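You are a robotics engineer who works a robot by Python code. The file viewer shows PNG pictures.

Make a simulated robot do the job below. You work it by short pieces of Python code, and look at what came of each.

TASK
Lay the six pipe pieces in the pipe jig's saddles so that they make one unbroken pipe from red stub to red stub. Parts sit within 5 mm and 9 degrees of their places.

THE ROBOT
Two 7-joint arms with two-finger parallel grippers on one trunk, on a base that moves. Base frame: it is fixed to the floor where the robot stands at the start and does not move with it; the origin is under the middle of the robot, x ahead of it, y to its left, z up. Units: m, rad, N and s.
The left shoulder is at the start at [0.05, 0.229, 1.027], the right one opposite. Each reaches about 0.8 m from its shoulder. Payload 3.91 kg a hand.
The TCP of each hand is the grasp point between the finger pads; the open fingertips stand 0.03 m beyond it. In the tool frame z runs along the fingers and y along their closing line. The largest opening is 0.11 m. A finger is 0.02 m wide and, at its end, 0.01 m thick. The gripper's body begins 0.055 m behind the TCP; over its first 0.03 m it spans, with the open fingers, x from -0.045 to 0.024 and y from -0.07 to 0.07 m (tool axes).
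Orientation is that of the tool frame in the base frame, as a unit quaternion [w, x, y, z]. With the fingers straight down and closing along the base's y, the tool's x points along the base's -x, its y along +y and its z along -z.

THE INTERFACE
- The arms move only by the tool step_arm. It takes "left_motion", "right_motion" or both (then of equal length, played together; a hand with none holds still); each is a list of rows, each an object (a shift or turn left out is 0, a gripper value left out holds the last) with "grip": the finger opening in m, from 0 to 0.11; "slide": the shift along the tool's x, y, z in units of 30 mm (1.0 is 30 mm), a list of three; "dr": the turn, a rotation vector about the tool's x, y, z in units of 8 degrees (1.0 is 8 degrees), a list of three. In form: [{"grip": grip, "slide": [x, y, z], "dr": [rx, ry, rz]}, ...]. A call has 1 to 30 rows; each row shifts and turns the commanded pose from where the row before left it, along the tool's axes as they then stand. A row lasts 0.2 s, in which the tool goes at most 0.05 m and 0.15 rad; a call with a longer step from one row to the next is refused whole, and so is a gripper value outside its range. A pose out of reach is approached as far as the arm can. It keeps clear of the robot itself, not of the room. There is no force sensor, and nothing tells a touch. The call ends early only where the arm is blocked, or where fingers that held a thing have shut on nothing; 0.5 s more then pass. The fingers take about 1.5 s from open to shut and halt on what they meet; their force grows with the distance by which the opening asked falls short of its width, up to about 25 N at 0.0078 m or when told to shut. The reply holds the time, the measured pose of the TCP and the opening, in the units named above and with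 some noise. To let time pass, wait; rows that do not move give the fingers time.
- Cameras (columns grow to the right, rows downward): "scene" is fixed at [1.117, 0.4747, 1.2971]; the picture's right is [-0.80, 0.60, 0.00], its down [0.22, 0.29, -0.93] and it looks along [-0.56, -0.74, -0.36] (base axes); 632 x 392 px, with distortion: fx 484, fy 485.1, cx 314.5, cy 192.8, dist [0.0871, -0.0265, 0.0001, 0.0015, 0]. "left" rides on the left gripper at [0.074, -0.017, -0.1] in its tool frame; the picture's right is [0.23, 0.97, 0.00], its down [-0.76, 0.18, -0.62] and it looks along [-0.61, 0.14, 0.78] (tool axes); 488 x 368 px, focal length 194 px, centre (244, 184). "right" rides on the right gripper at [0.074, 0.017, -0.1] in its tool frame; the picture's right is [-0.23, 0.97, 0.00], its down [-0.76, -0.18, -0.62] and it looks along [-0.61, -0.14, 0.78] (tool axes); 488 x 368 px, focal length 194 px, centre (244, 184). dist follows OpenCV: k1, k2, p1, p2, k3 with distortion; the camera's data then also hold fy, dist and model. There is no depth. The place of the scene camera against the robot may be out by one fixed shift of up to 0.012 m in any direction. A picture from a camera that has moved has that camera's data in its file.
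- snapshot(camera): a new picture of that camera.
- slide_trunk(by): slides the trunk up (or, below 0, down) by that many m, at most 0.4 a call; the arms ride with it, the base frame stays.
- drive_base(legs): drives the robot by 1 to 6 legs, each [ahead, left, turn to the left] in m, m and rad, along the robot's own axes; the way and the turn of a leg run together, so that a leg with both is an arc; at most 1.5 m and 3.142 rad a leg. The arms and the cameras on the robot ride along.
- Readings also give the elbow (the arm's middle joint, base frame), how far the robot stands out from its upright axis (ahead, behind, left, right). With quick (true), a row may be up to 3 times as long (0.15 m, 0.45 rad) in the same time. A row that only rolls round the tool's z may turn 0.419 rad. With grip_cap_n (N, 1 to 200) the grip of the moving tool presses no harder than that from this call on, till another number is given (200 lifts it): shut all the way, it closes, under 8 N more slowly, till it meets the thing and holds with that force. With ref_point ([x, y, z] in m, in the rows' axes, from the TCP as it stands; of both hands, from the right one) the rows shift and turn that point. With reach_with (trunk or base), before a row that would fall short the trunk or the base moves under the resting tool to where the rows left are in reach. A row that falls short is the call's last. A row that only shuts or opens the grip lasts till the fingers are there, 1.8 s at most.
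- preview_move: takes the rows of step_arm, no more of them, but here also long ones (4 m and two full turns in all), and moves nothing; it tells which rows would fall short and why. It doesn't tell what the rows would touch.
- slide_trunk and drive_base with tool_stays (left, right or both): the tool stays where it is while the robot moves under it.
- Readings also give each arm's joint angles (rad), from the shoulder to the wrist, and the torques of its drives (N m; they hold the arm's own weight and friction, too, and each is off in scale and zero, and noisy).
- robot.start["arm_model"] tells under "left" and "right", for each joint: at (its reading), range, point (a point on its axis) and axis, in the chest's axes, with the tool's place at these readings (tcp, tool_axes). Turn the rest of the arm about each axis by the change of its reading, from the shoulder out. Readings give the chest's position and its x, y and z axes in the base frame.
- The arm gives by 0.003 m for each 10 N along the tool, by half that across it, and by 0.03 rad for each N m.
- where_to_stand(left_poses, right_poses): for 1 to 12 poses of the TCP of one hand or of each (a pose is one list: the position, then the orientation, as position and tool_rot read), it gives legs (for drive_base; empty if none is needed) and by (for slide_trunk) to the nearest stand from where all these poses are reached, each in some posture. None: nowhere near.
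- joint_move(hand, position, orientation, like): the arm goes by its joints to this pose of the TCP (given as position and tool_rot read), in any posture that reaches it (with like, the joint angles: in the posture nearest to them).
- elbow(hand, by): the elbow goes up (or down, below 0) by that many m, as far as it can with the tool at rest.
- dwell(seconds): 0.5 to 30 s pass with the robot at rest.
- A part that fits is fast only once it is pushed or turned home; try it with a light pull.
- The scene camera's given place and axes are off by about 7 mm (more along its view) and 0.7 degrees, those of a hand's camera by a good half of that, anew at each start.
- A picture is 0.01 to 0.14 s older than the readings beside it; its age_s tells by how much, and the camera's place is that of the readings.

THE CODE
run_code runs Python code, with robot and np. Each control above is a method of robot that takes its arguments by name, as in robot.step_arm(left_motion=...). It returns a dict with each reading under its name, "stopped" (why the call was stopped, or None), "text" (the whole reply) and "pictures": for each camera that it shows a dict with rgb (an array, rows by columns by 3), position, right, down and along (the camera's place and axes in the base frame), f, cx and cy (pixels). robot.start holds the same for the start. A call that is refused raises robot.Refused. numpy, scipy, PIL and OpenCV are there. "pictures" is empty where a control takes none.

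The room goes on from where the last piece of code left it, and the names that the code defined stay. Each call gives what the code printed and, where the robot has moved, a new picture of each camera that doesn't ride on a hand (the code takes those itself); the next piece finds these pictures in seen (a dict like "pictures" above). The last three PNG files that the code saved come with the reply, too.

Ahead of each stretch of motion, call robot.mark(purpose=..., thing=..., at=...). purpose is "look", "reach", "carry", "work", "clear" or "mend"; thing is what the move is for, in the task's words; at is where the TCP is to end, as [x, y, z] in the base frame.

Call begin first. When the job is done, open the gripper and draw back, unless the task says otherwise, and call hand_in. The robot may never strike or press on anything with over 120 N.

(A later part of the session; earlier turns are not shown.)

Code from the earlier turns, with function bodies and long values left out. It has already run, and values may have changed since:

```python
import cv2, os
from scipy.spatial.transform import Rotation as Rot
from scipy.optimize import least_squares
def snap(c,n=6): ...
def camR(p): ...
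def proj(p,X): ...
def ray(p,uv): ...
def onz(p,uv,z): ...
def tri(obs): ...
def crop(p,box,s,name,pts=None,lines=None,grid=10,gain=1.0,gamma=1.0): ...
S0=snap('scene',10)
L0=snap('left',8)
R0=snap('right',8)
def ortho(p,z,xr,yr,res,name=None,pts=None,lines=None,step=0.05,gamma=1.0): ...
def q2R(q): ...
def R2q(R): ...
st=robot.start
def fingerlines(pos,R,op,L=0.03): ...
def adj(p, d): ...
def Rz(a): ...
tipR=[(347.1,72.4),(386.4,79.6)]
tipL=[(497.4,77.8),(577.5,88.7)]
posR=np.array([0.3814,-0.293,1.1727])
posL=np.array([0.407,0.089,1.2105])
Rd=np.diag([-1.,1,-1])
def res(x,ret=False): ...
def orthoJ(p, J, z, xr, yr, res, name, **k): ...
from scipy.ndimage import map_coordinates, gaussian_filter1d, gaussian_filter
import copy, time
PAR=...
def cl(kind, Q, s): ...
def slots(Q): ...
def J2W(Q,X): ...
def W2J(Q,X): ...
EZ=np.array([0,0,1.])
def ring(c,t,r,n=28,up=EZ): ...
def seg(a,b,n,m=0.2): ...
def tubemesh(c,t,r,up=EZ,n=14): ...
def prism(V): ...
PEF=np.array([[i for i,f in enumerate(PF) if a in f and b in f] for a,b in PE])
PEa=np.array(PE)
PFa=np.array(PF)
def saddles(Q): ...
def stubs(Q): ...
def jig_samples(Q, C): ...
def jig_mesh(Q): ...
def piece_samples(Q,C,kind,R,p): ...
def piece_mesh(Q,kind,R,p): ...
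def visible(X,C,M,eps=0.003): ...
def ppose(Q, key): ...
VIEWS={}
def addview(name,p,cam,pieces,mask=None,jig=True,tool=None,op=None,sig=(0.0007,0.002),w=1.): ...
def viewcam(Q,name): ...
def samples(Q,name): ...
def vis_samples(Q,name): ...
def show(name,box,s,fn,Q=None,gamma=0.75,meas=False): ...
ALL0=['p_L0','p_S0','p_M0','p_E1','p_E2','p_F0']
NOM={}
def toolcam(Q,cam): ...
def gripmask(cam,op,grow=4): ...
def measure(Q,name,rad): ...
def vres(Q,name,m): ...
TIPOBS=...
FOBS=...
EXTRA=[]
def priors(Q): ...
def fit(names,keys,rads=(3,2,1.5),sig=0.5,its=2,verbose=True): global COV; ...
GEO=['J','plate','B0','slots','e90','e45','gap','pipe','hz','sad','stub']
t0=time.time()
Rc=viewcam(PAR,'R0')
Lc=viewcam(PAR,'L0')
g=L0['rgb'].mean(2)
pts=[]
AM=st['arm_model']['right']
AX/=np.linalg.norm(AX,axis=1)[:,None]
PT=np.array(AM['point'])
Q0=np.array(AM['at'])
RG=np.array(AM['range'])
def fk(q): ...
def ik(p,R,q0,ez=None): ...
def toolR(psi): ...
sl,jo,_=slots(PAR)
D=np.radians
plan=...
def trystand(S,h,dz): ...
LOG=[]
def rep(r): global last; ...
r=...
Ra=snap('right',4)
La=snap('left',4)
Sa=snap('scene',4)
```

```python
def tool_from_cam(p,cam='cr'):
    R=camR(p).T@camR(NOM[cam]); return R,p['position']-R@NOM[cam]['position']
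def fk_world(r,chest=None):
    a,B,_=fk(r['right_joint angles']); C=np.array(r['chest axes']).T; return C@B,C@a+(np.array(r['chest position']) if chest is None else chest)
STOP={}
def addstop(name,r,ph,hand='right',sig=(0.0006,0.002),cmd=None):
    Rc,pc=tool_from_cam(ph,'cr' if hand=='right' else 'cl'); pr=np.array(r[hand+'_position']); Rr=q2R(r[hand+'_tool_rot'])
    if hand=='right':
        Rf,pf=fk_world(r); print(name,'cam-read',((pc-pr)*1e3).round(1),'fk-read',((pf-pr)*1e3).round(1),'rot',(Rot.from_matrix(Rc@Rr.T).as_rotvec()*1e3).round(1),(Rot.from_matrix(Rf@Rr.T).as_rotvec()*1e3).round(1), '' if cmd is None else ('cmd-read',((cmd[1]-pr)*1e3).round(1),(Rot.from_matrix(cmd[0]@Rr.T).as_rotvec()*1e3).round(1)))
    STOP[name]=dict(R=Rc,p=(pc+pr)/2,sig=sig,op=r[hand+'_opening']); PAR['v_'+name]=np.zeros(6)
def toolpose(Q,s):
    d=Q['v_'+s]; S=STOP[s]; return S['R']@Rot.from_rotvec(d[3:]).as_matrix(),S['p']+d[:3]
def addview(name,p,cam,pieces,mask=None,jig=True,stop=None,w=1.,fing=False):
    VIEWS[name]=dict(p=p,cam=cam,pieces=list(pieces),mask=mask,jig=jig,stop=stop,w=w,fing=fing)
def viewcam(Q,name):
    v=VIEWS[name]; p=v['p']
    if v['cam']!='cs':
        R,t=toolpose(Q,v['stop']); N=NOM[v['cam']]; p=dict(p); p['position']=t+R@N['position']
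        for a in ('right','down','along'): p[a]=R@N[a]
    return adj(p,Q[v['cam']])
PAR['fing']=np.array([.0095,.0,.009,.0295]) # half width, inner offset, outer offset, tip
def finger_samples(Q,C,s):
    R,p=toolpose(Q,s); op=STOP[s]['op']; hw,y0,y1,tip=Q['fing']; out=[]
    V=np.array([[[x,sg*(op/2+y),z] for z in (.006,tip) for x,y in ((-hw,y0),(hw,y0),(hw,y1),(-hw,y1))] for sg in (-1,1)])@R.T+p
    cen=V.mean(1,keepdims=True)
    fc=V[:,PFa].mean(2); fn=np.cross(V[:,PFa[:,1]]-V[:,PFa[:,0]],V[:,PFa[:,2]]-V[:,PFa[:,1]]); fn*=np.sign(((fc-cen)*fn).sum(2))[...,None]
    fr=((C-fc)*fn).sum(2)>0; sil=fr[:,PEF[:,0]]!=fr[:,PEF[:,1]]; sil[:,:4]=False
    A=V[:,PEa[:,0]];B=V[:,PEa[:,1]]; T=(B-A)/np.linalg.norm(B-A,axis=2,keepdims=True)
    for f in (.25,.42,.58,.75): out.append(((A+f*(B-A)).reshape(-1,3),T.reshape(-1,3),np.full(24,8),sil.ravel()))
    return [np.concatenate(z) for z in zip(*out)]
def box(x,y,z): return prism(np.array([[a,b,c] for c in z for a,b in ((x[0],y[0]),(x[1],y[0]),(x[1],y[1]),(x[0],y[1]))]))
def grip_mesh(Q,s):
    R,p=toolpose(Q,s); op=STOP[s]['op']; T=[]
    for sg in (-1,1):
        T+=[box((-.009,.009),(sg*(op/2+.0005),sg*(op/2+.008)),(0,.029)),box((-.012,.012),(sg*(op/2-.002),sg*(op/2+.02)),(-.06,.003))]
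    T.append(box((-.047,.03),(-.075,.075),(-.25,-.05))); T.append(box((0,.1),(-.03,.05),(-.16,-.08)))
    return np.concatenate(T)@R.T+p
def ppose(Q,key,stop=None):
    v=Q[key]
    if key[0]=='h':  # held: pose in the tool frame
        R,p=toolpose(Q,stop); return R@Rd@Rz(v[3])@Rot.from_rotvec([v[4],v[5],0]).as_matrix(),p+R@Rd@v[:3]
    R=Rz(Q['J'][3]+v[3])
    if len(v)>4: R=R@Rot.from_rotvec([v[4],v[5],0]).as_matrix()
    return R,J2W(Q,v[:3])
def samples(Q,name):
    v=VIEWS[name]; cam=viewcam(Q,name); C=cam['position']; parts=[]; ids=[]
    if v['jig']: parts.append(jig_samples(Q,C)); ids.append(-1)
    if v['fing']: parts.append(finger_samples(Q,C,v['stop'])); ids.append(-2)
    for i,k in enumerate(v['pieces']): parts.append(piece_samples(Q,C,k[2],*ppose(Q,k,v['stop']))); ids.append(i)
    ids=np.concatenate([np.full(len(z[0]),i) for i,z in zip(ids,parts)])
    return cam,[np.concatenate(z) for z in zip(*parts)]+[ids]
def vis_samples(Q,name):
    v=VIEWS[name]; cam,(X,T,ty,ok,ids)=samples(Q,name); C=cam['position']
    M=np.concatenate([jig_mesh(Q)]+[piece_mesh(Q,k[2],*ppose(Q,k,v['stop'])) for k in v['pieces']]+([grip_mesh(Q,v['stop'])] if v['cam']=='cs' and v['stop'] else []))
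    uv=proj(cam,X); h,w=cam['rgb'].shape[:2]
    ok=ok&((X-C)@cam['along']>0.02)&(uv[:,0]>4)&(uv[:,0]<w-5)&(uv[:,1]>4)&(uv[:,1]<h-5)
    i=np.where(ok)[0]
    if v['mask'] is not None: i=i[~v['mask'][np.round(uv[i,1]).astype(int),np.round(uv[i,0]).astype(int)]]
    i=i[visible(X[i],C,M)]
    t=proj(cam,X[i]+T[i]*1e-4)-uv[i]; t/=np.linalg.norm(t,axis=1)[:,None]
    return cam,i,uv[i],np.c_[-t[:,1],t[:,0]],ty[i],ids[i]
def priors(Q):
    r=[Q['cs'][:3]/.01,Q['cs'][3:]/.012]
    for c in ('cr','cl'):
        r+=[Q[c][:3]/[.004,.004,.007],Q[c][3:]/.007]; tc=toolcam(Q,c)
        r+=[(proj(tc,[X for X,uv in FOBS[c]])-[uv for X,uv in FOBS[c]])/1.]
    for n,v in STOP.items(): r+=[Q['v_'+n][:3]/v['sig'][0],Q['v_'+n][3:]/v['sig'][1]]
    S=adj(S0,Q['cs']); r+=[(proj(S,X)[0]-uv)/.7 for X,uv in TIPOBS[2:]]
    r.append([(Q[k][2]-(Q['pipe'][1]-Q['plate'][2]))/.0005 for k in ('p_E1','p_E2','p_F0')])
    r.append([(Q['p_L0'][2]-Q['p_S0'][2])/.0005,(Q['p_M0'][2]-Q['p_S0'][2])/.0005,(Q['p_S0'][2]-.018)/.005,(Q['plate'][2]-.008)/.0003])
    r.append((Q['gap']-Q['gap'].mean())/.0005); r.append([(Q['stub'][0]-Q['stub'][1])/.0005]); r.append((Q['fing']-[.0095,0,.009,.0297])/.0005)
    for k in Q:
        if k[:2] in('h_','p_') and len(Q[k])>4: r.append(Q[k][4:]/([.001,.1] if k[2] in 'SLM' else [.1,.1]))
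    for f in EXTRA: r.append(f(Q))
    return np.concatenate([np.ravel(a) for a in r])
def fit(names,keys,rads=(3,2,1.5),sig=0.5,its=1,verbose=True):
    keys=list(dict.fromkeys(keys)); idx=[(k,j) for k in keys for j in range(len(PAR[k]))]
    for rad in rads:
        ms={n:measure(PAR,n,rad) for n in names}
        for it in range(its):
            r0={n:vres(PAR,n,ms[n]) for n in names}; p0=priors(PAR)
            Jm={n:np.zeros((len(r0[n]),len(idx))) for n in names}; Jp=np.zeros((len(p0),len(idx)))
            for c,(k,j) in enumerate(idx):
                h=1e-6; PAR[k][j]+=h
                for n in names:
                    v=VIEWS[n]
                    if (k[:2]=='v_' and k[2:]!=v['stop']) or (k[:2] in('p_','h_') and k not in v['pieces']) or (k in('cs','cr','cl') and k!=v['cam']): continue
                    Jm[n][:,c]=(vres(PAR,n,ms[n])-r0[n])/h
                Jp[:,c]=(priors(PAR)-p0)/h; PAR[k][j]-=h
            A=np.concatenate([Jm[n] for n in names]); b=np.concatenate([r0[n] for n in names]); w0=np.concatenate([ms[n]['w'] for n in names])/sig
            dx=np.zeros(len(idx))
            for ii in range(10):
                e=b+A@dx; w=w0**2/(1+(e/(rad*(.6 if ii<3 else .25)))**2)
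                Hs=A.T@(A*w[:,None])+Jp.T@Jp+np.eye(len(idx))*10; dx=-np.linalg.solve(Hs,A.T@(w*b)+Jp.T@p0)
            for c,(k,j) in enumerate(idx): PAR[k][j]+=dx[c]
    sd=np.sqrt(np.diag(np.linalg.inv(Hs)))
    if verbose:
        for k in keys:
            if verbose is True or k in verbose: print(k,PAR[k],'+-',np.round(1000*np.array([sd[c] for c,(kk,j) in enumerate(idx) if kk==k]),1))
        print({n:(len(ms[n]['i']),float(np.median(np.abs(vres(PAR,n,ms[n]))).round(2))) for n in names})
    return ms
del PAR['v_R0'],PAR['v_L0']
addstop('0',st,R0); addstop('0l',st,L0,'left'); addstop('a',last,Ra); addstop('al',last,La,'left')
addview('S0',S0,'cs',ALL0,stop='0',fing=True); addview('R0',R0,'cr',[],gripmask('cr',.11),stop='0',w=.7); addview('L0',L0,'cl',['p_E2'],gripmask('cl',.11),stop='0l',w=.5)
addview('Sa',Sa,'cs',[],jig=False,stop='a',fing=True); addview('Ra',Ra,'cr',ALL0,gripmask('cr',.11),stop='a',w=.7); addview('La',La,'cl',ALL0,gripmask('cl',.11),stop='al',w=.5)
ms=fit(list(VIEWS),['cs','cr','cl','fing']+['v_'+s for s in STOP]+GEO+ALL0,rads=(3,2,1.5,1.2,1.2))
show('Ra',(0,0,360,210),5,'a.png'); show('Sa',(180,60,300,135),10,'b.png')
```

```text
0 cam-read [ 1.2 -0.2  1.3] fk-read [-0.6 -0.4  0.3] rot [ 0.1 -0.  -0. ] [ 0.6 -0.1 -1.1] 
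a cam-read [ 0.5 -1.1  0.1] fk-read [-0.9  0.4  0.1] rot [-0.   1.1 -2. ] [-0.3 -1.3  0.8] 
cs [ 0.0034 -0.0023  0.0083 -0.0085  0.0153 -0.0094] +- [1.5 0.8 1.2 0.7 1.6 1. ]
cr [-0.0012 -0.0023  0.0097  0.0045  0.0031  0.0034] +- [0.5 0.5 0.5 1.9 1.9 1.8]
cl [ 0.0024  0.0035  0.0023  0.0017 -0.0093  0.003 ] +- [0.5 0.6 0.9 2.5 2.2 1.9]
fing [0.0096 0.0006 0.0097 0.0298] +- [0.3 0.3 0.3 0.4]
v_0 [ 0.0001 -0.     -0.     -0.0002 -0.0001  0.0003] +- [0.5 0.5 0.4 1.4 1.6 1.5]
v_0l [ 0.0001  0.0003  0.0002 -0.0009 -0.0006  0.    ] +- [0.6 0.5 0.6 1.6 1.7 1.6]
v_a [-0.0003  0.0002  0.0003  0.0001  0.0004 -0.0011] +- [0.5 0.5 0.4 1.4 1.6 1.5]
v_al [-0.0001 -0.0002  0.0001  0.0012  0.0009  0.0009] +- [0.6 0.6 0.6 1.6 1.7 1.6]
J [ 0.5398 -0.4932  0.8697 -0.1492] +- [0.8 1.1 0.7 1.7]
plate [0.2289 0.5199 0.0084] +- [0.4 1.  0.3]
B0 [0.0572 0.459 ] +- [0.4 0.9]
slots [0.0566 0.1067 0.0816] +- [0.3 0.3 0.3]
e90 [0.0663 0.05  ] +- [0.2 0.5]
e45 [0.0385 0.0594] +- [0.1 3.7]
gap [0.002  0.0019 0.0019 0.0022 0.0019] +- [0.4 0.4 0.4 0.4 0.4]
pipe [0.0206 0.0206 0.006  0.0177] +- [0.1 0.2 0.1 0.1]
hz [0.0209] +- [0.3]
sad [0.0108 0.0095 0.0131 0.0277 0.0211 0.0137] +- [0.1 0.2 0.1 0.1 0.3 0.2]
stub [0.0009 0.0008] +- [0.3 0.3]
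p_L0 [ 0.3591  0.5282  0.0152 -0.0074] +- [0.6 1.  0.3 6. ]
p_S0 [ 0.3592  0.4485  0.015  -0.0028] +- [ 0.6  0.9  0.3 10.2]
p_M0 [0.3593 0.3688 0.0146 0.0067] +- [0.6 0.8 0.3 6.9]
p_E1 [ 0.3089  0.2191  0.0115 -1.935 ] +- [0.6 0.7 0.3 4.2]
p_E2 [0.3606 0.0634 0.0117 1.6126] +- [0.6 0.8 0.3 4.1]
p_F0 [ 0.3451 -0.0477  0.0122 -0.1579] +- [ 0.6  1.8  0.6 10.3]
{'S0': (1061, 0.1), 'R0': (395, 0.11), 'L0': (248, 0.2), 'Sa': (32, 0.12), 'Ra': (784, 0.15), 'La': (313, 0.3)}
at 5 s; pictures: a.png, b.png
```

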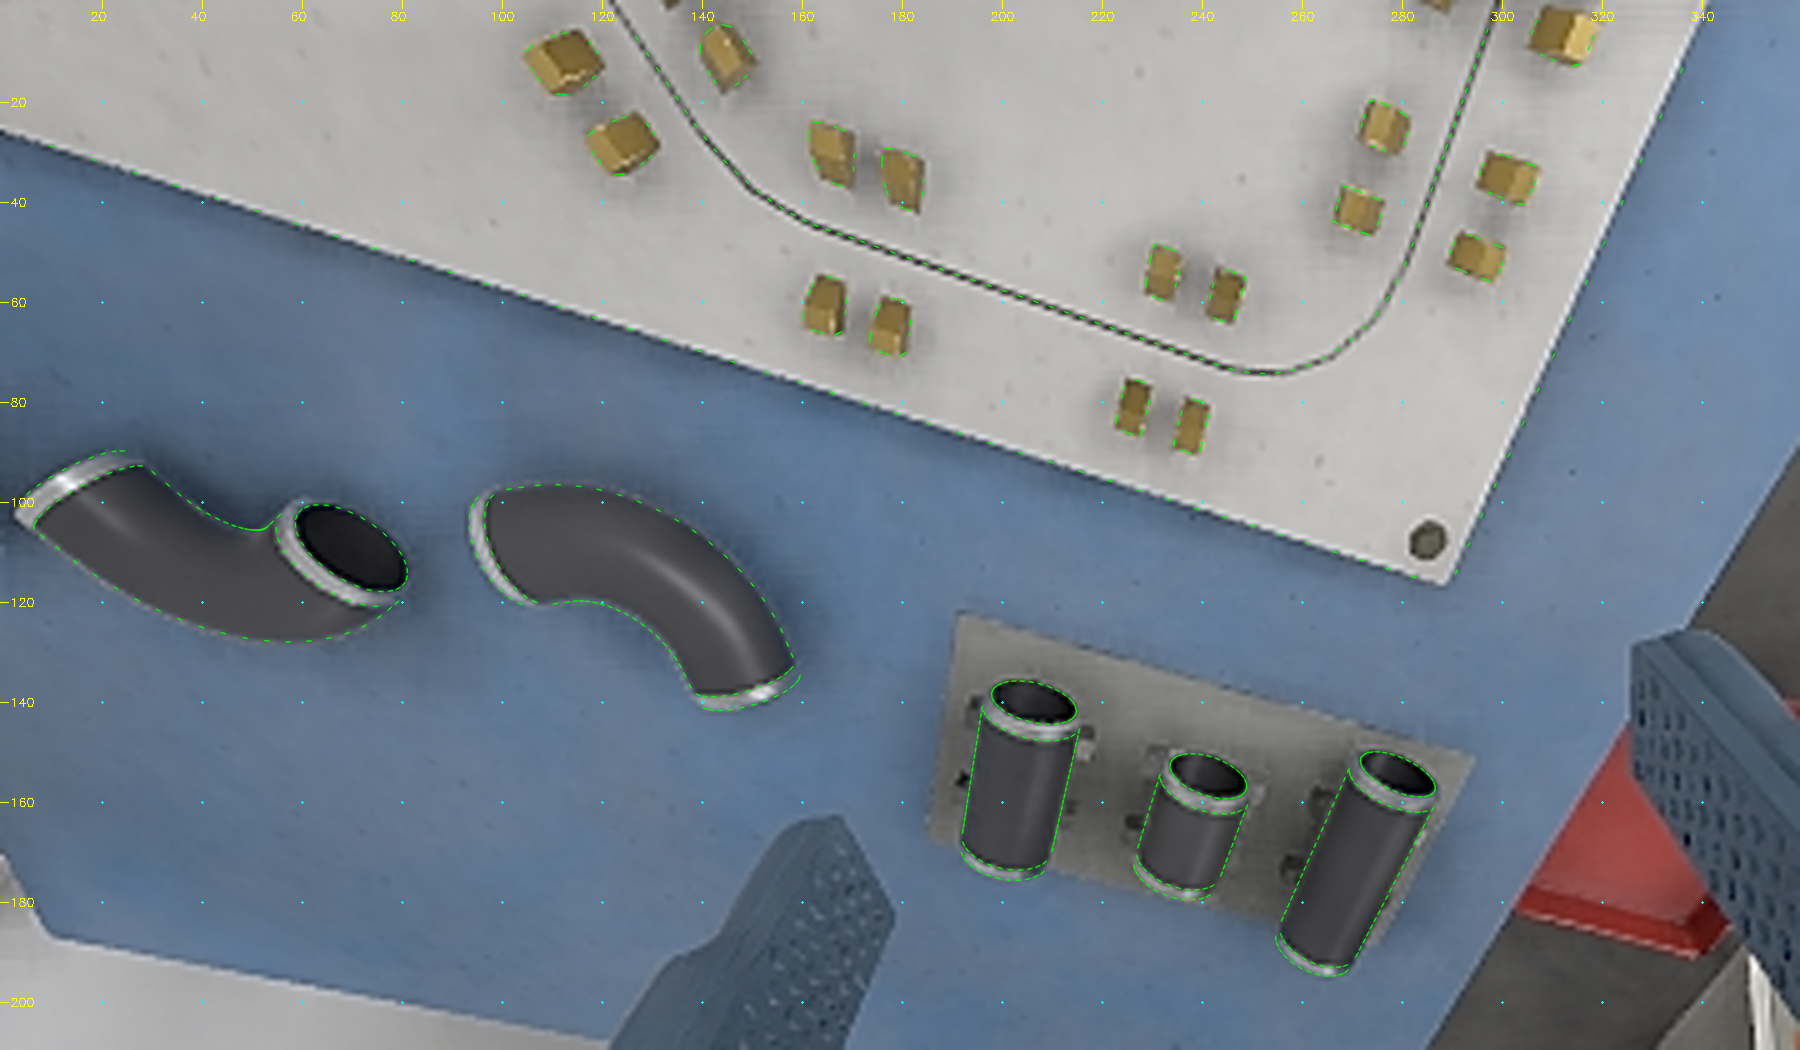

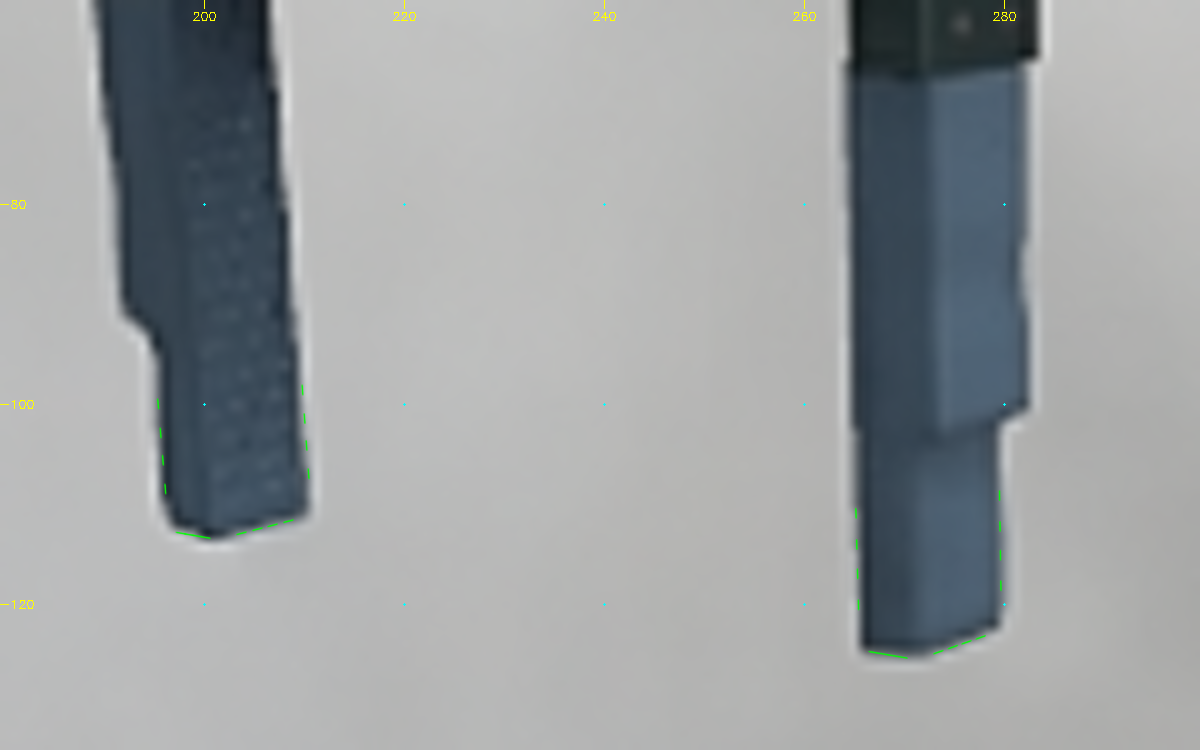

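```python
from scipy.spatial.transform import Slerp
CMD=[*toolpose(PAR,'a')]; CMD[0]=Rz(0.3777)@Rd; GRIP=0.11
def yaw_of(R): M=R@Rd; return np.arctan2(M[1,0],M[0,0])-PAR['J'][3]
def to_rows(poses,grips=None,start=None):
    R,p=start or CMD; rows=[]
    for k,(R1,p1) in enumerate(poses):
        row={'slide':((p1-p)@R/.03).tolist(),'dr':(Rot.from_matrix(R.T@R1).as_rotvec()/D(8)).tolist()}
        if grips is not None and grips[k] is not None: row['grip']=float(grips[k])
        rows.append(row); R,p=R1,p1
    return rows
def path(pts,R1,start=None,blend=.04,rot=(0,1),v=.042,w=.135,acc=.014,v0=None,v1=None):
    # rounded polyline through pts (base frame); the turn runs between the way lengths rot (fractions)
    R0_,p0=start or CMD; P=[p0]+[np.array(a,float) for a in pts]; dense=[P[0]]
    def line(a,b): return [a+(b-a)*s for s in np.linspace(0,1,max(2,int(np.linalg.norm(b-a)/.0005)))[1:]]
    for i in range(1,len(P)-1):
        a,b,c=P[i-1:i+2]; la=np.linalg.norm(b-a); lc=np.linalg.norm(c-b)
        A=b+(a-b)/la*min(blend,la*.5); B=b+(c-b)/lc*min(blend,lc*.5)
        dense+=line(dense[-1],A); dense+=[(1-s)**2*A+2*s*(1-s)*b+s*s*B for s in np.linspace(0,1,80)[1:]]
    dense+=line(dense[-1],P[-1]); dense=np.array(dense)
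    ds=np.linalg.norm(np.diff(dense,axis=0),axis=1)+1e-9; s=np.r_[0,np.cumsum(ds)]; L=s[-1]
    a,b=(rot[0],L-rot[1]) if rot[1]<1 else (rot[0],L)
    rv=Rot.from_matrix(R1@R0_.T).as_rotvec(); u=np.clip((s-a)/(b-a),0,1); f=.6*u+.4*(u*u*(3-2*u)); dth=np.diff(f)*np.linalg.norm(rv)
    vm=np.minimum(v,w*ds/np.maximum(dth,1e-12)); vm[0]=min(vm[0],v0 or .004); vm[-1]=min(vm[-1],v1 or .003)
    for i in range(1,len(vm)): vm[i]=min(vm[i],np.sqrt(vm[i-1]**2+2*acc*ds[i]))
    for i in range(len(vm)-2,-1,-1): vm[i]=min(vm[i],np.sqrt(vm[i+1]**2+2*acc*ds[i]))
    t=np.r_[0,np.cumsum(ds/vm)]; n=int(np.ceil(t[-1])); tt=np.linspace(0,t[-1],n+1)[1:]
    return [(Rot.from_rotvec(rv*np.interp(x,t,f)).as_matrix()@R0_,np.array([np.interp(x,t,dense[:,k]) for k in range(3)])) for x in tt]
def go(poses,grips=None,**k):
    global CMD
    for i in range(0,len(poses),30):
        ps=poses[i:i+30]; r=robot.step_arm(right_motion=to_rows(ps,None if grips is None else grips[i:i+30]),**k); CMD=list(ps[-1]); rep(r)
        extra=[l for l in r['text'].split('\n') if l.split(':')[0] not in st]
        if extra: print(extra)
        if r['stopped']: raise RuntimeError(r['text'])
    return r
def pv(poses,start=None): return robot.preview_move(right_motion=to_rows(poses))['text']
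def JP(x,dz=0): return J2W(PAR,np.array(x[:3],float)+[0,0,dz])
sl,jo,_=slots(PAR)
def cyc(k,i,a,b): return [(toolR(D(a)),JP(PAR[k],.07)),(toolR(D(a)),JP(PAR[k],.019)),(toolR(D(a)),JP(PAR[k],.09)),(toolR(D(b)),JP(sl[i][0],.08)),(toolR(D(b)),JP(sl[i][0],.019)),(toolR(D(b)),JP(sl[i][0],.08))]
print(pv(cyc('p_S0',0,0,0)))
print(pv(cyc('p_S0',0,0,0)+cyc('p_L0',2,0,-90)+cyc('p_E2',1,-87,-45)+cyc('p_E1',5,-111,-90)))
print(pv(cyc('p_S0',0,0,0)[:1]+cyc('p_E1',5,-111,-90)+cyc('p_M0',4,-180,-135)+cyc('p_F0',3,-189,-112.5)))
ps=path([JP(PAR['p_S0'],.14),JP(PAR['p_S0'],.07)],toolR(0),rot=(0,.03)); print(len(ps)); print(np.array([np.r_[W2J(PAR,p),yaw_of(R)] for R,p in ps]))
```

```text
every row is in reach
right hand would fall short: row 7, 8, 9 (row 7: joint 1, 2 at its end (1 is at the shoulder); short by 0.022 m and 0.0 rad; another posture of the arm reaches the last pose; with reach_with the robot looks for a place from which the rows are in reach)
every row is in reach
10
[[0.1992 0.4137 0.2961 0.5147]
 [0.2157 0.4173 0.2816 0.48  ]
 [0.2417 0.423  0.2586 0.4117]
 [0.2715 0.4295 0.2323 0.3198]
 [0.3014 0.436  0.206  0.2226]
 [0.3312 0.4425 0.1797 0.1293]
 [0.3542 0.4474 0.1473 0.0492]
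 [0.3592 0.4485 0.1141 0.    ]
 [0.3592 0.4485 0.0931 0.    ]
 [0.3592 0.4485 0.085  0.    ]]
at 5 s; pictures: scene
```

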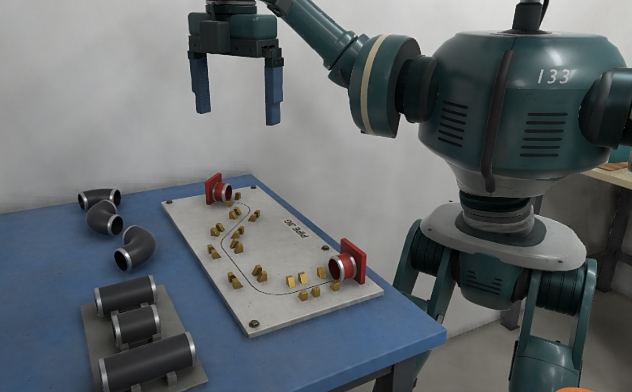

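```python
def look(name,pieces_h,pieces_s=None,fing=True):
    ph=snap('right',4); ps_=snap('scene',4); addstop(name,last,ph,cmd=CMD)
    addview('R'+name,ph,'cr',pieces_h,gripmask('cr',last['right_opening']),stop=name,w=.6)
    addview('S'+name,ps_,'cs',pieces_h if pieces_s is None else pieces_s,jig=False,stop=name,fing=fing)
def short(k,i,a,b): c=cyc(k,i,a,b); return [c[1],c[4]]
print(pv(short('p_S0',0,0,0)+short('p_E2',1,-87,-45)+short('p_L0',2,-180,-90)))
print(pv(short('p_S0',0,0,0)+short('p_E2',1,-87,-45)+short('p_E1',5,-111,-90)+short('p_M0',4,-180,-135)+short('p_F0',3,-189,-112.5)+short('p_L0',2,-180,-90)[:1]))
robot.mark(purpose='reach',thing='short straight pipe piece',at=JP(PAR['p_S0'],.019).tolist())
go(ps,[.064]+[None]*(len(ps)-1))
look('b',ALL0)
ms=fit(list(VIEWS),['cs','cr','cl','fing']+['v_'+s for s in STOP]+GEO+ALL0,rads=(3,2,1.5,1.2))
show('Rb',(0,0,488,280),3,'a.png'); show('Sb',(50,200,220,392),6,'b.png')
```

```text
every row is in reach
every row is in reach
t 7.3 stopped None tcpJ [0.3596 0.448  0.0844] ypr [0.06 0.12 0.11] open 0.0644
  q [-1.044, 2.47, 0.606, 1.311, -0.965, 1.147, -2.314] elbowJ [0.1612 0.253  0.3874] chest [0.3284, 0.0184, 1.1464] base [0.3273, 0.02, 0.378] tq [13.38, 2.88, 4.31, -3.1, -0.04, -0.06, 0.1]
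["right joints allow a turn about the tool's z of: [5.411, -0.698]"]
b cam-read [-0.3 -0.1  1.8] fk-read [-0.6  1.2  0. ] rot [-1.3  1.7 -2.2] [-2.2  1.  -0.1] ('cmd-read', array([-0.3,  0.6,  0.7]), array([-2.1, -1.8, -1.1]))
cs [ 0.004  -0.0026  0.0082 -0.0088  0.0145 -0.0092] +- [1.2 0.7 0.9 0.7 1.4 0.8]
cr [-0.0013 -0.0025  0.0099  0.0033  0.004   0.0028] +- [0.4 0.4 0.4 1.7 1.6 1.6]
cl [ 0.0023  0.0035  0.0023  0.0012 -0.0087  0.0023] +- [0.5 0.6 0.9 2.4 2.  1.9]
fing [0.0098 0.0007 0.0097 0.0298] +- [0.2 0.3 0.3 0.4]
v_0 [ 0.0003  0.     -0.     -0.0003 -0.      0.0001] +- [0.5 0.5 0.4 1.4 1.6 1.4]
v_0l [ 0.0002  0.0002  0.0002 -0.0009 -0.0007 -0.0001] +- [0.6 0.5 0.6 1.6 1.7 1.6]
v_a [-0.0004  0.0005  0.0005 -0.0001  0.0005 -0.0009] +- [0.4 0.4 0.4 1.3 1.5 1.3]
v_al [-0.0001 -0.0002  0.0001  0.0012  0.0009  0.0009] +- [0.6 0.6 0.6 1.6 1.7 1.6]
v_b [-0.0001 -0.0003 -0.0003  0.0005 -0.0003 -0.0003] +- [0.5 0.5 0.5 1.7 1.9 1.4]
J [ 0.5405 -0.4927  0.8701 -0.1486] +- [0.7 1.  0.6 1.4]
plate [0.2287 0.5196 0.0085] +- [0.4 0.9 0.3]
B0 [0.0571 0.4587] +- [0.4 0.8]
slots [0.0565 0.1066 0.0815] +- [0.3 0.2 0.3]
e90 [0.0662 0.0501] +- [0.1 0.5]
e45 [0.0385 0.0595] +- [0.1 3.7]
gap [0.0024 0.0024 0.0024 0.0027 0.0022] +- [0.3 0.3 0.4 0.4 0.4]
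pipe [0.0209 0.0208 0.0057 0.0177] +- [0.1 0.2 0.1 0.1]
hz [0.0209] +- [0.3]
sad [0.0108 0.0095 0.0131 0.0277 0.0211 0.0137] +- [0.1 0.2 0.1 0.1 0.3 0.2]
stub [0.001  0.0009] +- [0.3 0.3]
p_L0 [ 0.359   0.528   0.0152 -0.0035] +- [0.5 0.9 0.3 3.7]
p_S0 [ 0.3589  0.4483  0.0148 -0.0053] +- [0.5 0.8 0.3 5.7]
p_M0 [0.3591 0.3688 0.0144 0.0077] +- [0.5 0.7 0.3 5.4]
p_E1 [ 0.3089  0.219   0.0115 -1.9371] +- [0.5 0.7 0.3 4. ]
p_E2 [0.3602 0.0637 0.0118 1.6145] +- [0.5 0.8 0.3 3.9]
p_F0 [ 0.345  -0.047   0.0123 -0.1554] +- [ 0.5  1.8  0.6 10.3]
{'S0': (1061, 0.11), 'R0': (395, 0.11), 'L0': (249, 0.2), 'Sa': (32, 0.13), 'Ra': (781, 0.16), 'La': (308, 0.32), 'Rb': (186, 0.22), 'Sb': (183, 0.26)}
at 7 s; pictures: scene, a.png, b.png
```

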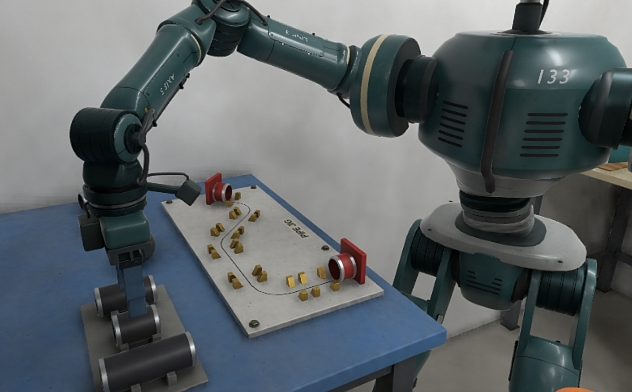

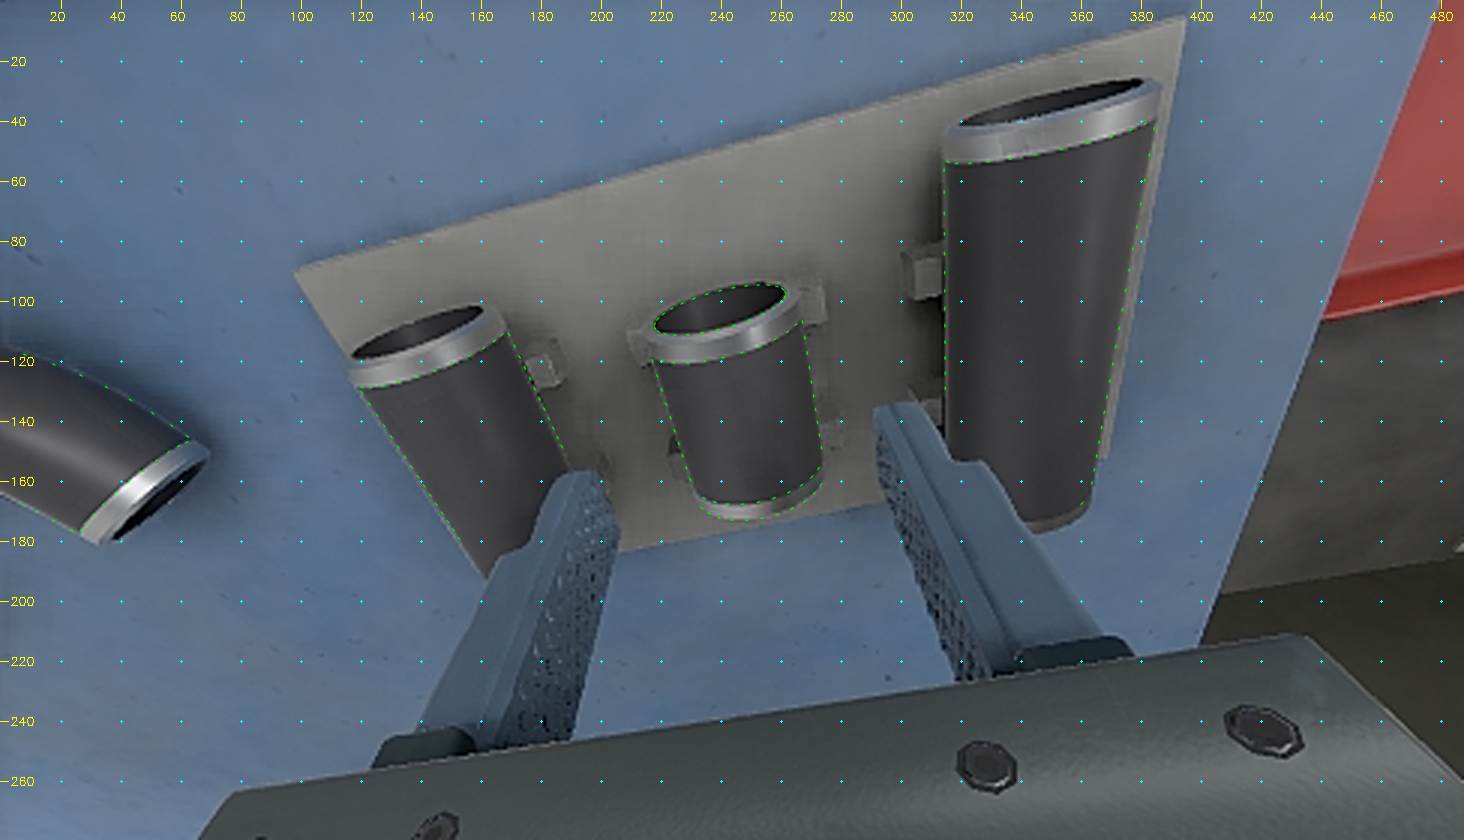

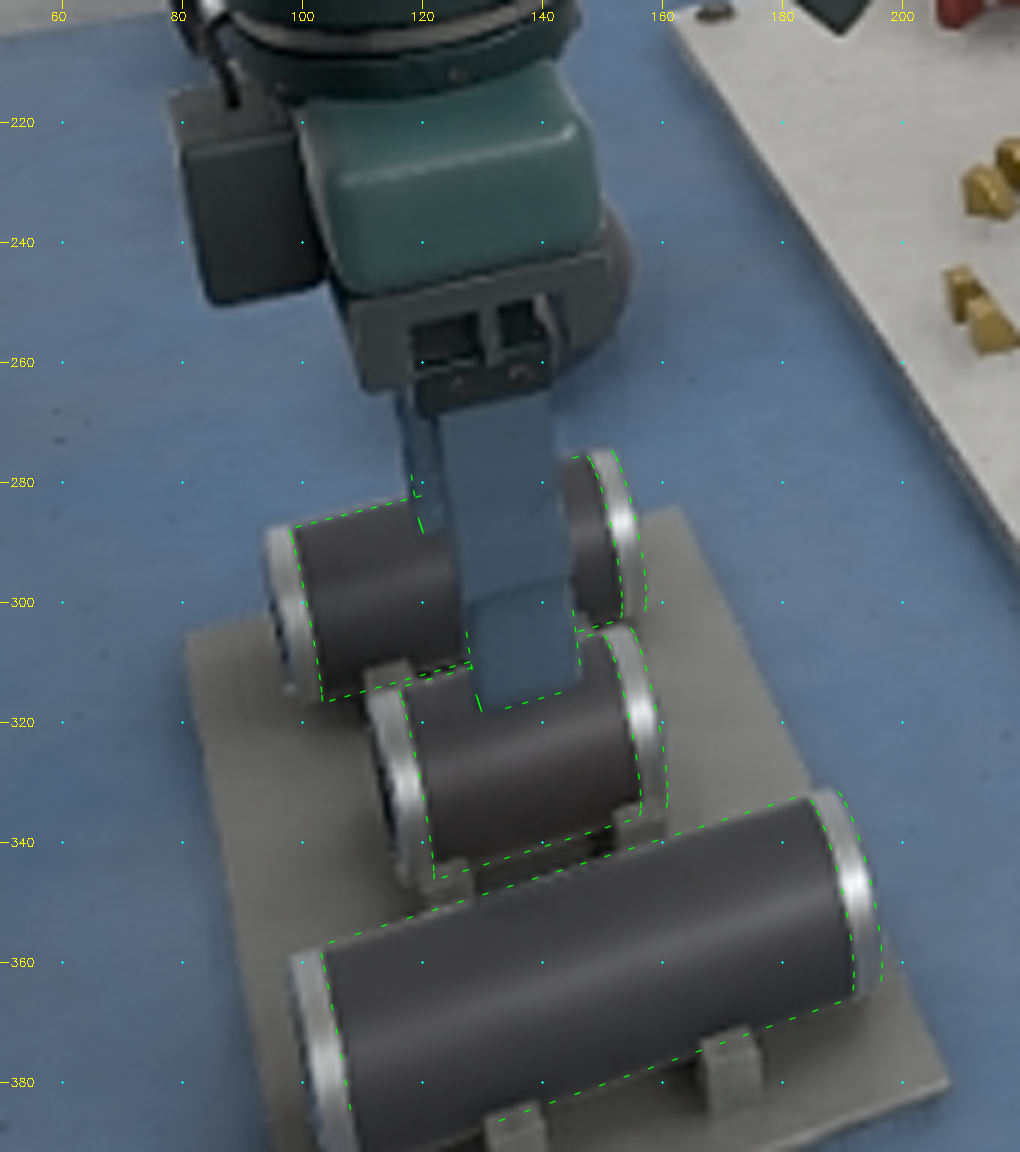

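```python
sl,jo,_=slots(PAR)
def grasp(key,psi,dz=.018,pre=None,grip=None):
    g=JP(PAR[key],dz); ps=path([g],toolR(psi),v=.025,acc=.01); ps=ps+[ps[-1],ps[-1]]
    r=go(ps,[None]*(len(ps)-1)+[.03]); assert .036<r['right_opening']<.05
def carry(i,psi,dz=.018,hover=.047,top=.125,rot=(.045,.01)):
    p=W2J(PAR,CMD[1]); t=sl[i][0]
    ps=path([JP([p[0],p[1],top]),JP([t[0],t[1],top]),JP(t,dz+hover)],toolR(psi),rot=rot); print(pv(ps)); return go(ps)
grasp('p_S0',0)
robot.mark(purpose='carry',thing='short straight pipe piece',at=JP(sl[0][0],.018).tolist())
carry(0,0)
PAR['h_S0']=np.array([0,0,-.018,0,0,0.])
look('c',['h_S0'])
ms=fit(['Rc','Sc'],['v_c','h_S0'],rads=(4,2,1.5))
show('Rc',(0,0,488,280),3,'a.png'); show('Sc',(260,170,390,310),8,'b.png')
```

```text
t 9.3 stopped None tcpJ [0.3595 0.4486 0.0338] ypr [0.02 0.24 0.1 ] open 0.0417
  q [-1.15, 2.487, 0.597, 1.288, -0.977, 1.049, -2.313] elbowJ [0.1694 0.2645 0.3631] chest [0.3284, 0.0184, 1.1463] base [0.3273, 0.02, 0.378] tq [13.93, 3.29, 4.27, -2.97, 0.06, 0.05, 0.05]
["right joints allow a turn about the tool's z of: [5.236, -0.698]"]
every row is in reach
t 12.2 stopped None tcpJ [0.0844 0.4585 0.085 ] ypr [ 0.02  0.23 -0.02] open 0.0415
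  q [-0.768, 2.356, 0.674, 2.375, -1.344, 1.021, -1.342] elbowJ [0.1258 0.2044 0.4314] chest [0.3284, 0.0185, 1.1466] base [0.3273, 0.02, 0.378] tq [8.77, 2.63, 4.28, -1.37, -0.04, -0.09, 0.08]
["right joints allow a turn about the tool's z of: [4.363, -1.571]"]
c cam-read [ 1.3 -0.5  1.2] fk-read [0.9 1.5 1.7] rot [-2.8  0.3 -0.1] [-0.5 -2.8  0.2] ('cmd-read', array([1. , 0.1, 0.9]), array([-0.3, -4. , -0.4]))
v_c [ 0.0003  0.0007  0.001  -0.0014 -0.0016  0.0021] +- [0.1 0.2 0.2 0.9 1.4 0.7]
h_S0 [-0.0009 -0.0002 -0.0188 -0.0029 -0.     -0.0016] +- [0.2 0.2 0.2 5.7 1.  5.7]
{'Rc': (288, 0.16), 'Sc': (77, 0.22)}
at 12 s; pictures: scene, a.png, b.png
```

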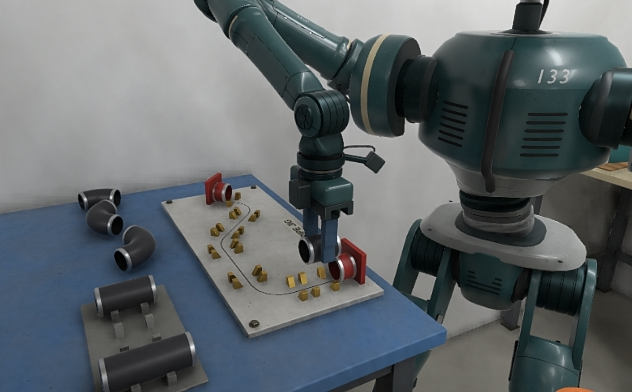

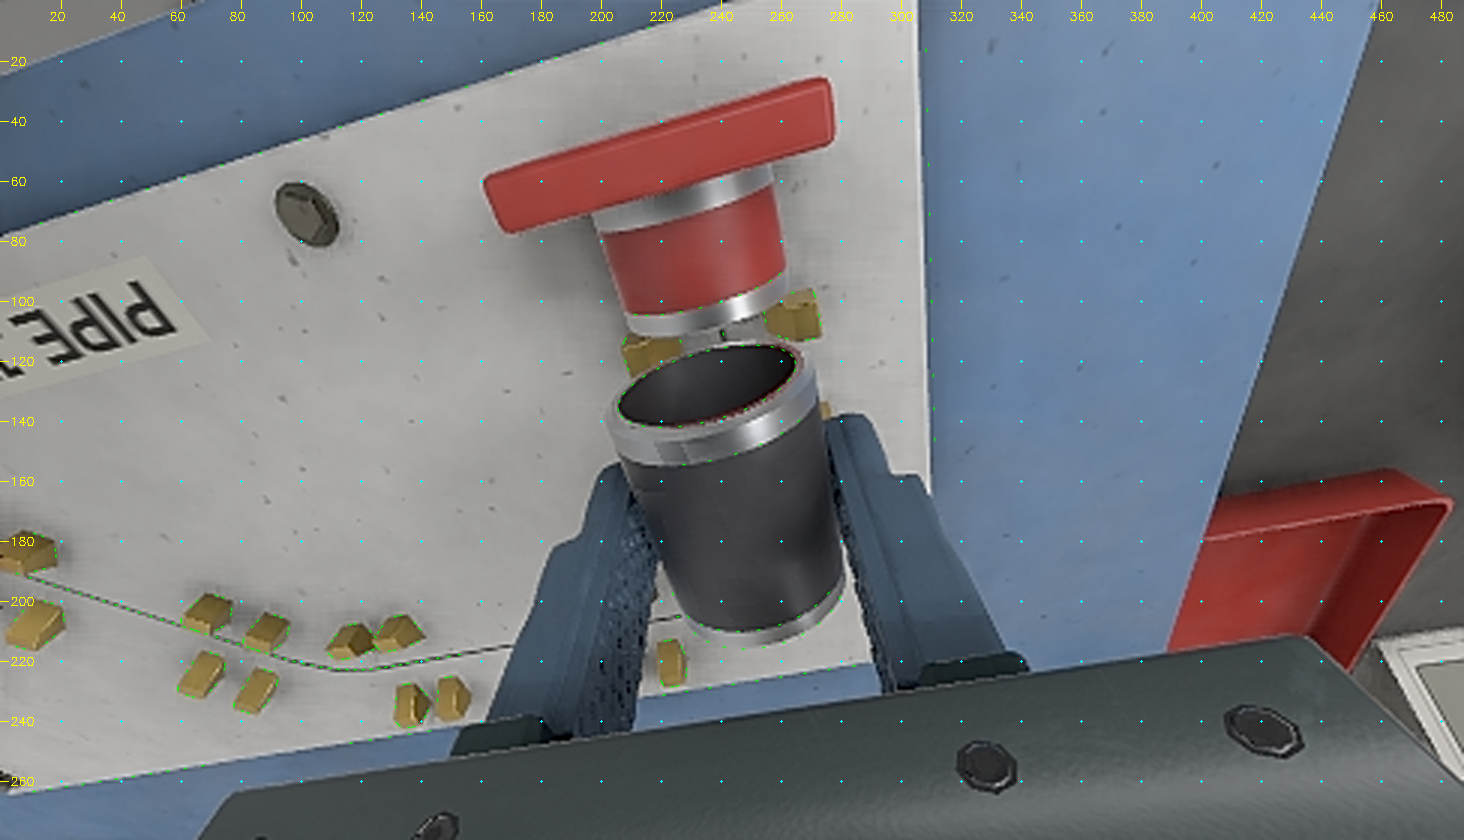

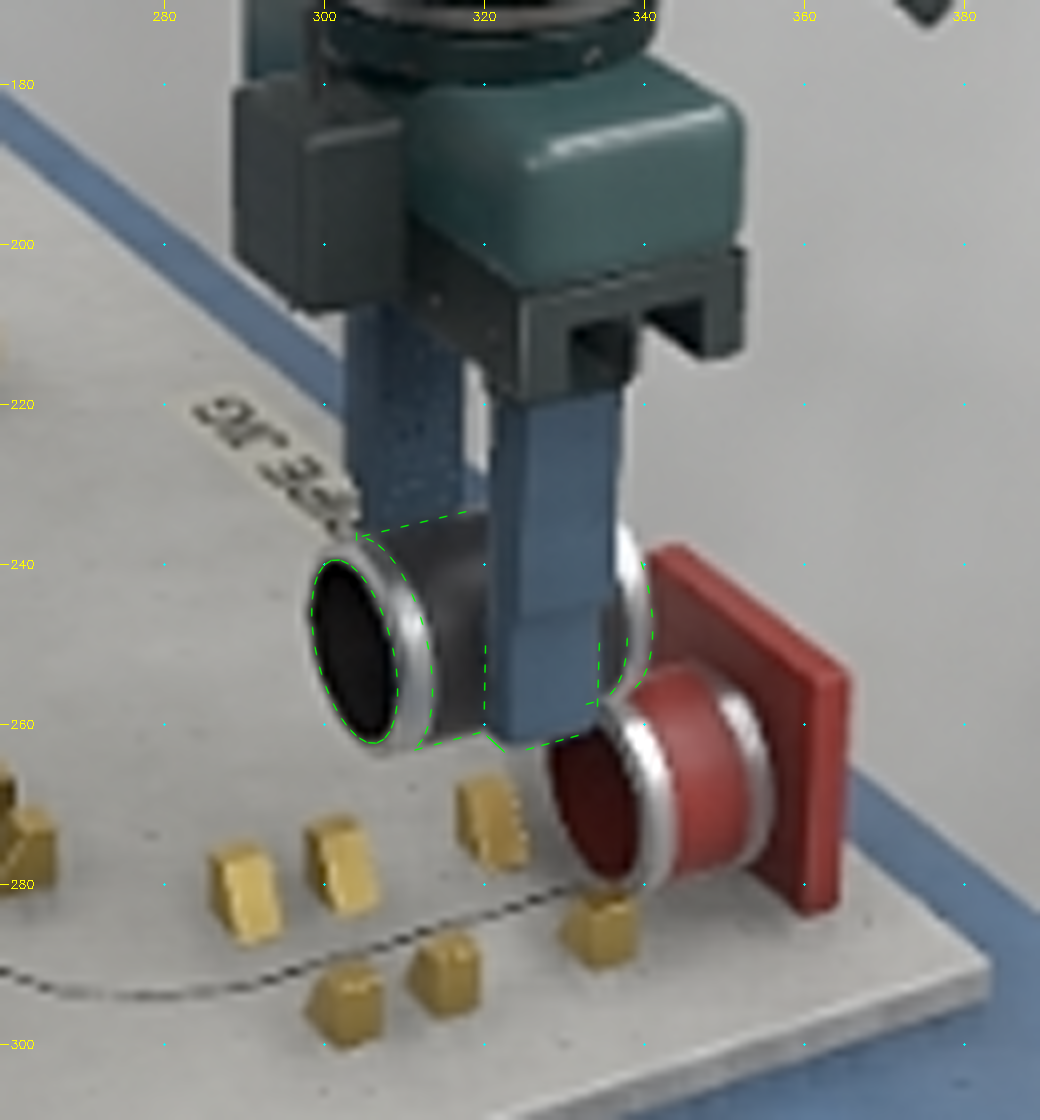

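```python
def jig_mesh(Q):
    T=[prism(V.mean(0)+(V-V.mean(0))*.98) for V in saddles(Q)]
    for c,t in stubs(Q):
        T.append(tubemesh(np.array([c-t*.03,c]),np.array([t,t]),Q['pipe'][0]*.99))
        u=np.cross(EZ,t); c0=c.copy(); c0[2]=Q['J'][2]
        T.append(prism(np.array([c0-t*e+u*a+EZ*z for e in (.034,.042) for a,z in ((-.032,0),(.032,0),(.032,.054),(-.032,.054))])))
    return np.concatenate(T)
def allkeys(): return ['cs','cr','cl','fing']+['v_'+s for s in STOP]+GEO+[k for k in PAR if k[:2] in('p_','h_')]
ms=fit(list(VIEWS),allkeys(),rads=(2,1.5,1.2))
sl,jo,_=slots(PAR)
def target(key,stop,i,off=(0,0,0)):
    # commanded pose that brings the held piece on its place
    Rp,pp=ppose(PAR,key,stop); Rt,pt=toolpose(PAR,stop); Rj=Rz(PAR['J'][3]).T@Rp
    e=Rot.from_matrix(Rj).as_euler('ZYX'); yaw=sl[i][1]
    if key[2] in 'SLM':
        if np.cos(yaw-e[0])<0: yaw+=np.pi
        Rg=Rz(PAR['J'][3]+yaw)@Rot.from_rotvec([e[2],0,0]).as_matrix()
    else: Rg=Rz(PAR['J'][3]+yaw)
    dR=Rg@Rp.T; pg=JP(sl[i][0]+off); pt2=pg+dR@(pt-pp)
    print('piece now-slot mm',((W2J(PAR,pp)-sl[i][0])*1e3).round(1),'turn deg',np.degrees(Rot.from_matrix(dR).as_rotvec()).round(2),'tool-cmd',((pt-CMD[1])*1e3).round(1))
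    return dR@CMD[0],CMD[1]+(pt2-pt)
Rg,pg=target('h_S0','c',0); print(W2J(PAR,pg))
show('Rc',(150,20,340,240),5,'a.png')
```

```text
cs [ 0.0041 -0.0025  0.0077 -0.009   0.0143 -0.0094] +- [1.1 0.7 0.8 0.7 1.3 0.8]
cr [-0.0012 -0.0024  0.0099  0.0032  0.0039  0.0033] +- [0.4 0.4 0.4 1.5 1.4 1.5]
cl [ 0.0023  0.0035  0.0023  0.0016 -0.0085  0.0024] +- [0.5 0.6 0.9 2.4 2.  1.9]
fing [0.0097 0.0007 0.0098 0.0298] +- [0.2 0.3 0.3 0.4]
v_0 [ 0.0002 -0.0002 -0.0002  0.0002  0.0006  0.    ] +- [0.5 0.5 0.4 1.3 1.4 1.3]
v_0l [ 0.0002  0.0002  0.0002 -0.0008 -0.0006 -0.    ] +- [0.6 0.5 0.6 1.6 1.7 1.6]
v_a [-0.0004  0.0003  0.0003  0.0002  0.0009 -0.0016] +- [0.4 0.4 0.3 1.2 1.5 1.1]
v_al [-0.0001 -0.0002  0.0001  0.0011  0.0008  0.0009] +- [0.6 0.6 0.6 1.6 1.7 1.6]
v_b [-0.     -0.0005 -0.0006  0.0006 -0.0004 -0.0008] +- [0.4 0.5 0.4 1.7 1.9 1.3]
v_c [ 0.      0.0005  0.0007 -0.0013 -0.0009  0.0011] +- [0.4 0.3 0.4 1.3 1.6 1.2]
J [ 0.5404 -0.4933  0.8695 -0.1481] +- [0.6 0.9 0.5 1.3]
plate [0.2291 0.5199 0.0085] +- [0.3 0.8 0.3]
B0 [0.0573 0.4591] +- [0.3 0.8]
slots [0.0566 0.1067 0.0816] +- [0.2 0.2 0.2]
e90 [0.0663 0.0502] +- [0.1 0.5]
e45 [0.0385 0.0589] +- [0.1 3.5]
gap [0.0022 0.0022 0.0022 0.0026 0.0021] +- [0.3 0.3 0.3 0.4 0.3]
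pipe [0.021  0.0208 0.0058 0.0177] +- [0.1 0.1 0.1 0.1]
hz [0.021] +- [0.3]
sad [0.0108 0.0095 0.0131 0.0277 0.021  0.0138] +- [0.1 0.1 0.1 0.1 0.3 0.2]
stub [0.0009 0.0007] +- [0.2 0.3]
p_L0 [ 0.3596  0.5284  0.0153 -0.0045] +- [0.4 0.8 0.3 3.8]
p_S0 [ 0.3595  0.4486  0.0149 -0.0053] +- [0.4 0.8 0.3 5.6]
p_M0 [0.3596 0.369  0.0144 0.0073] +- [0.4 0.7 0.3 5.3]
p_E1 [ 0.3093  0.2191  0.0115 -1.9375] +- [0.4 0.7 0.3 3.9]
p_E2 [0.3607 0.0636 0.0118 1.6142] +- [0.5 0.7 0.3 3.9]
p_F0 [ 0.3454 -0.0471  0.0124 -0.1573] +- [ 0.5  1.8  0.6 10.4]
h_S0 [-0.0006 -0.0001 -0.019  -0.0025 -0.     -0.0044] +- [0.3 0.3 0.4 6.4 1.  6.3]
{'S0': (1061, 0.11), 'R0': (394, 0.11), 'L0': (251, 0.19), 'Sa': (32, 0.15), 'Ra': (780, 0.15), 'La': (308, 0.32), 'Rb': (186, 0.21), 'Sb': (180, 0.27), 'Rc': (289, 0.13), 'Sc': (76, 0.16)}
piece now-slot mm [-1.   0.2 46.9] turn deg [0.01 0.08 0.22] tool-cmd [-0.3  0.2  0.4]
[0.0866 0.4591 0.0396]
at 12 s; pictures: a.png
```

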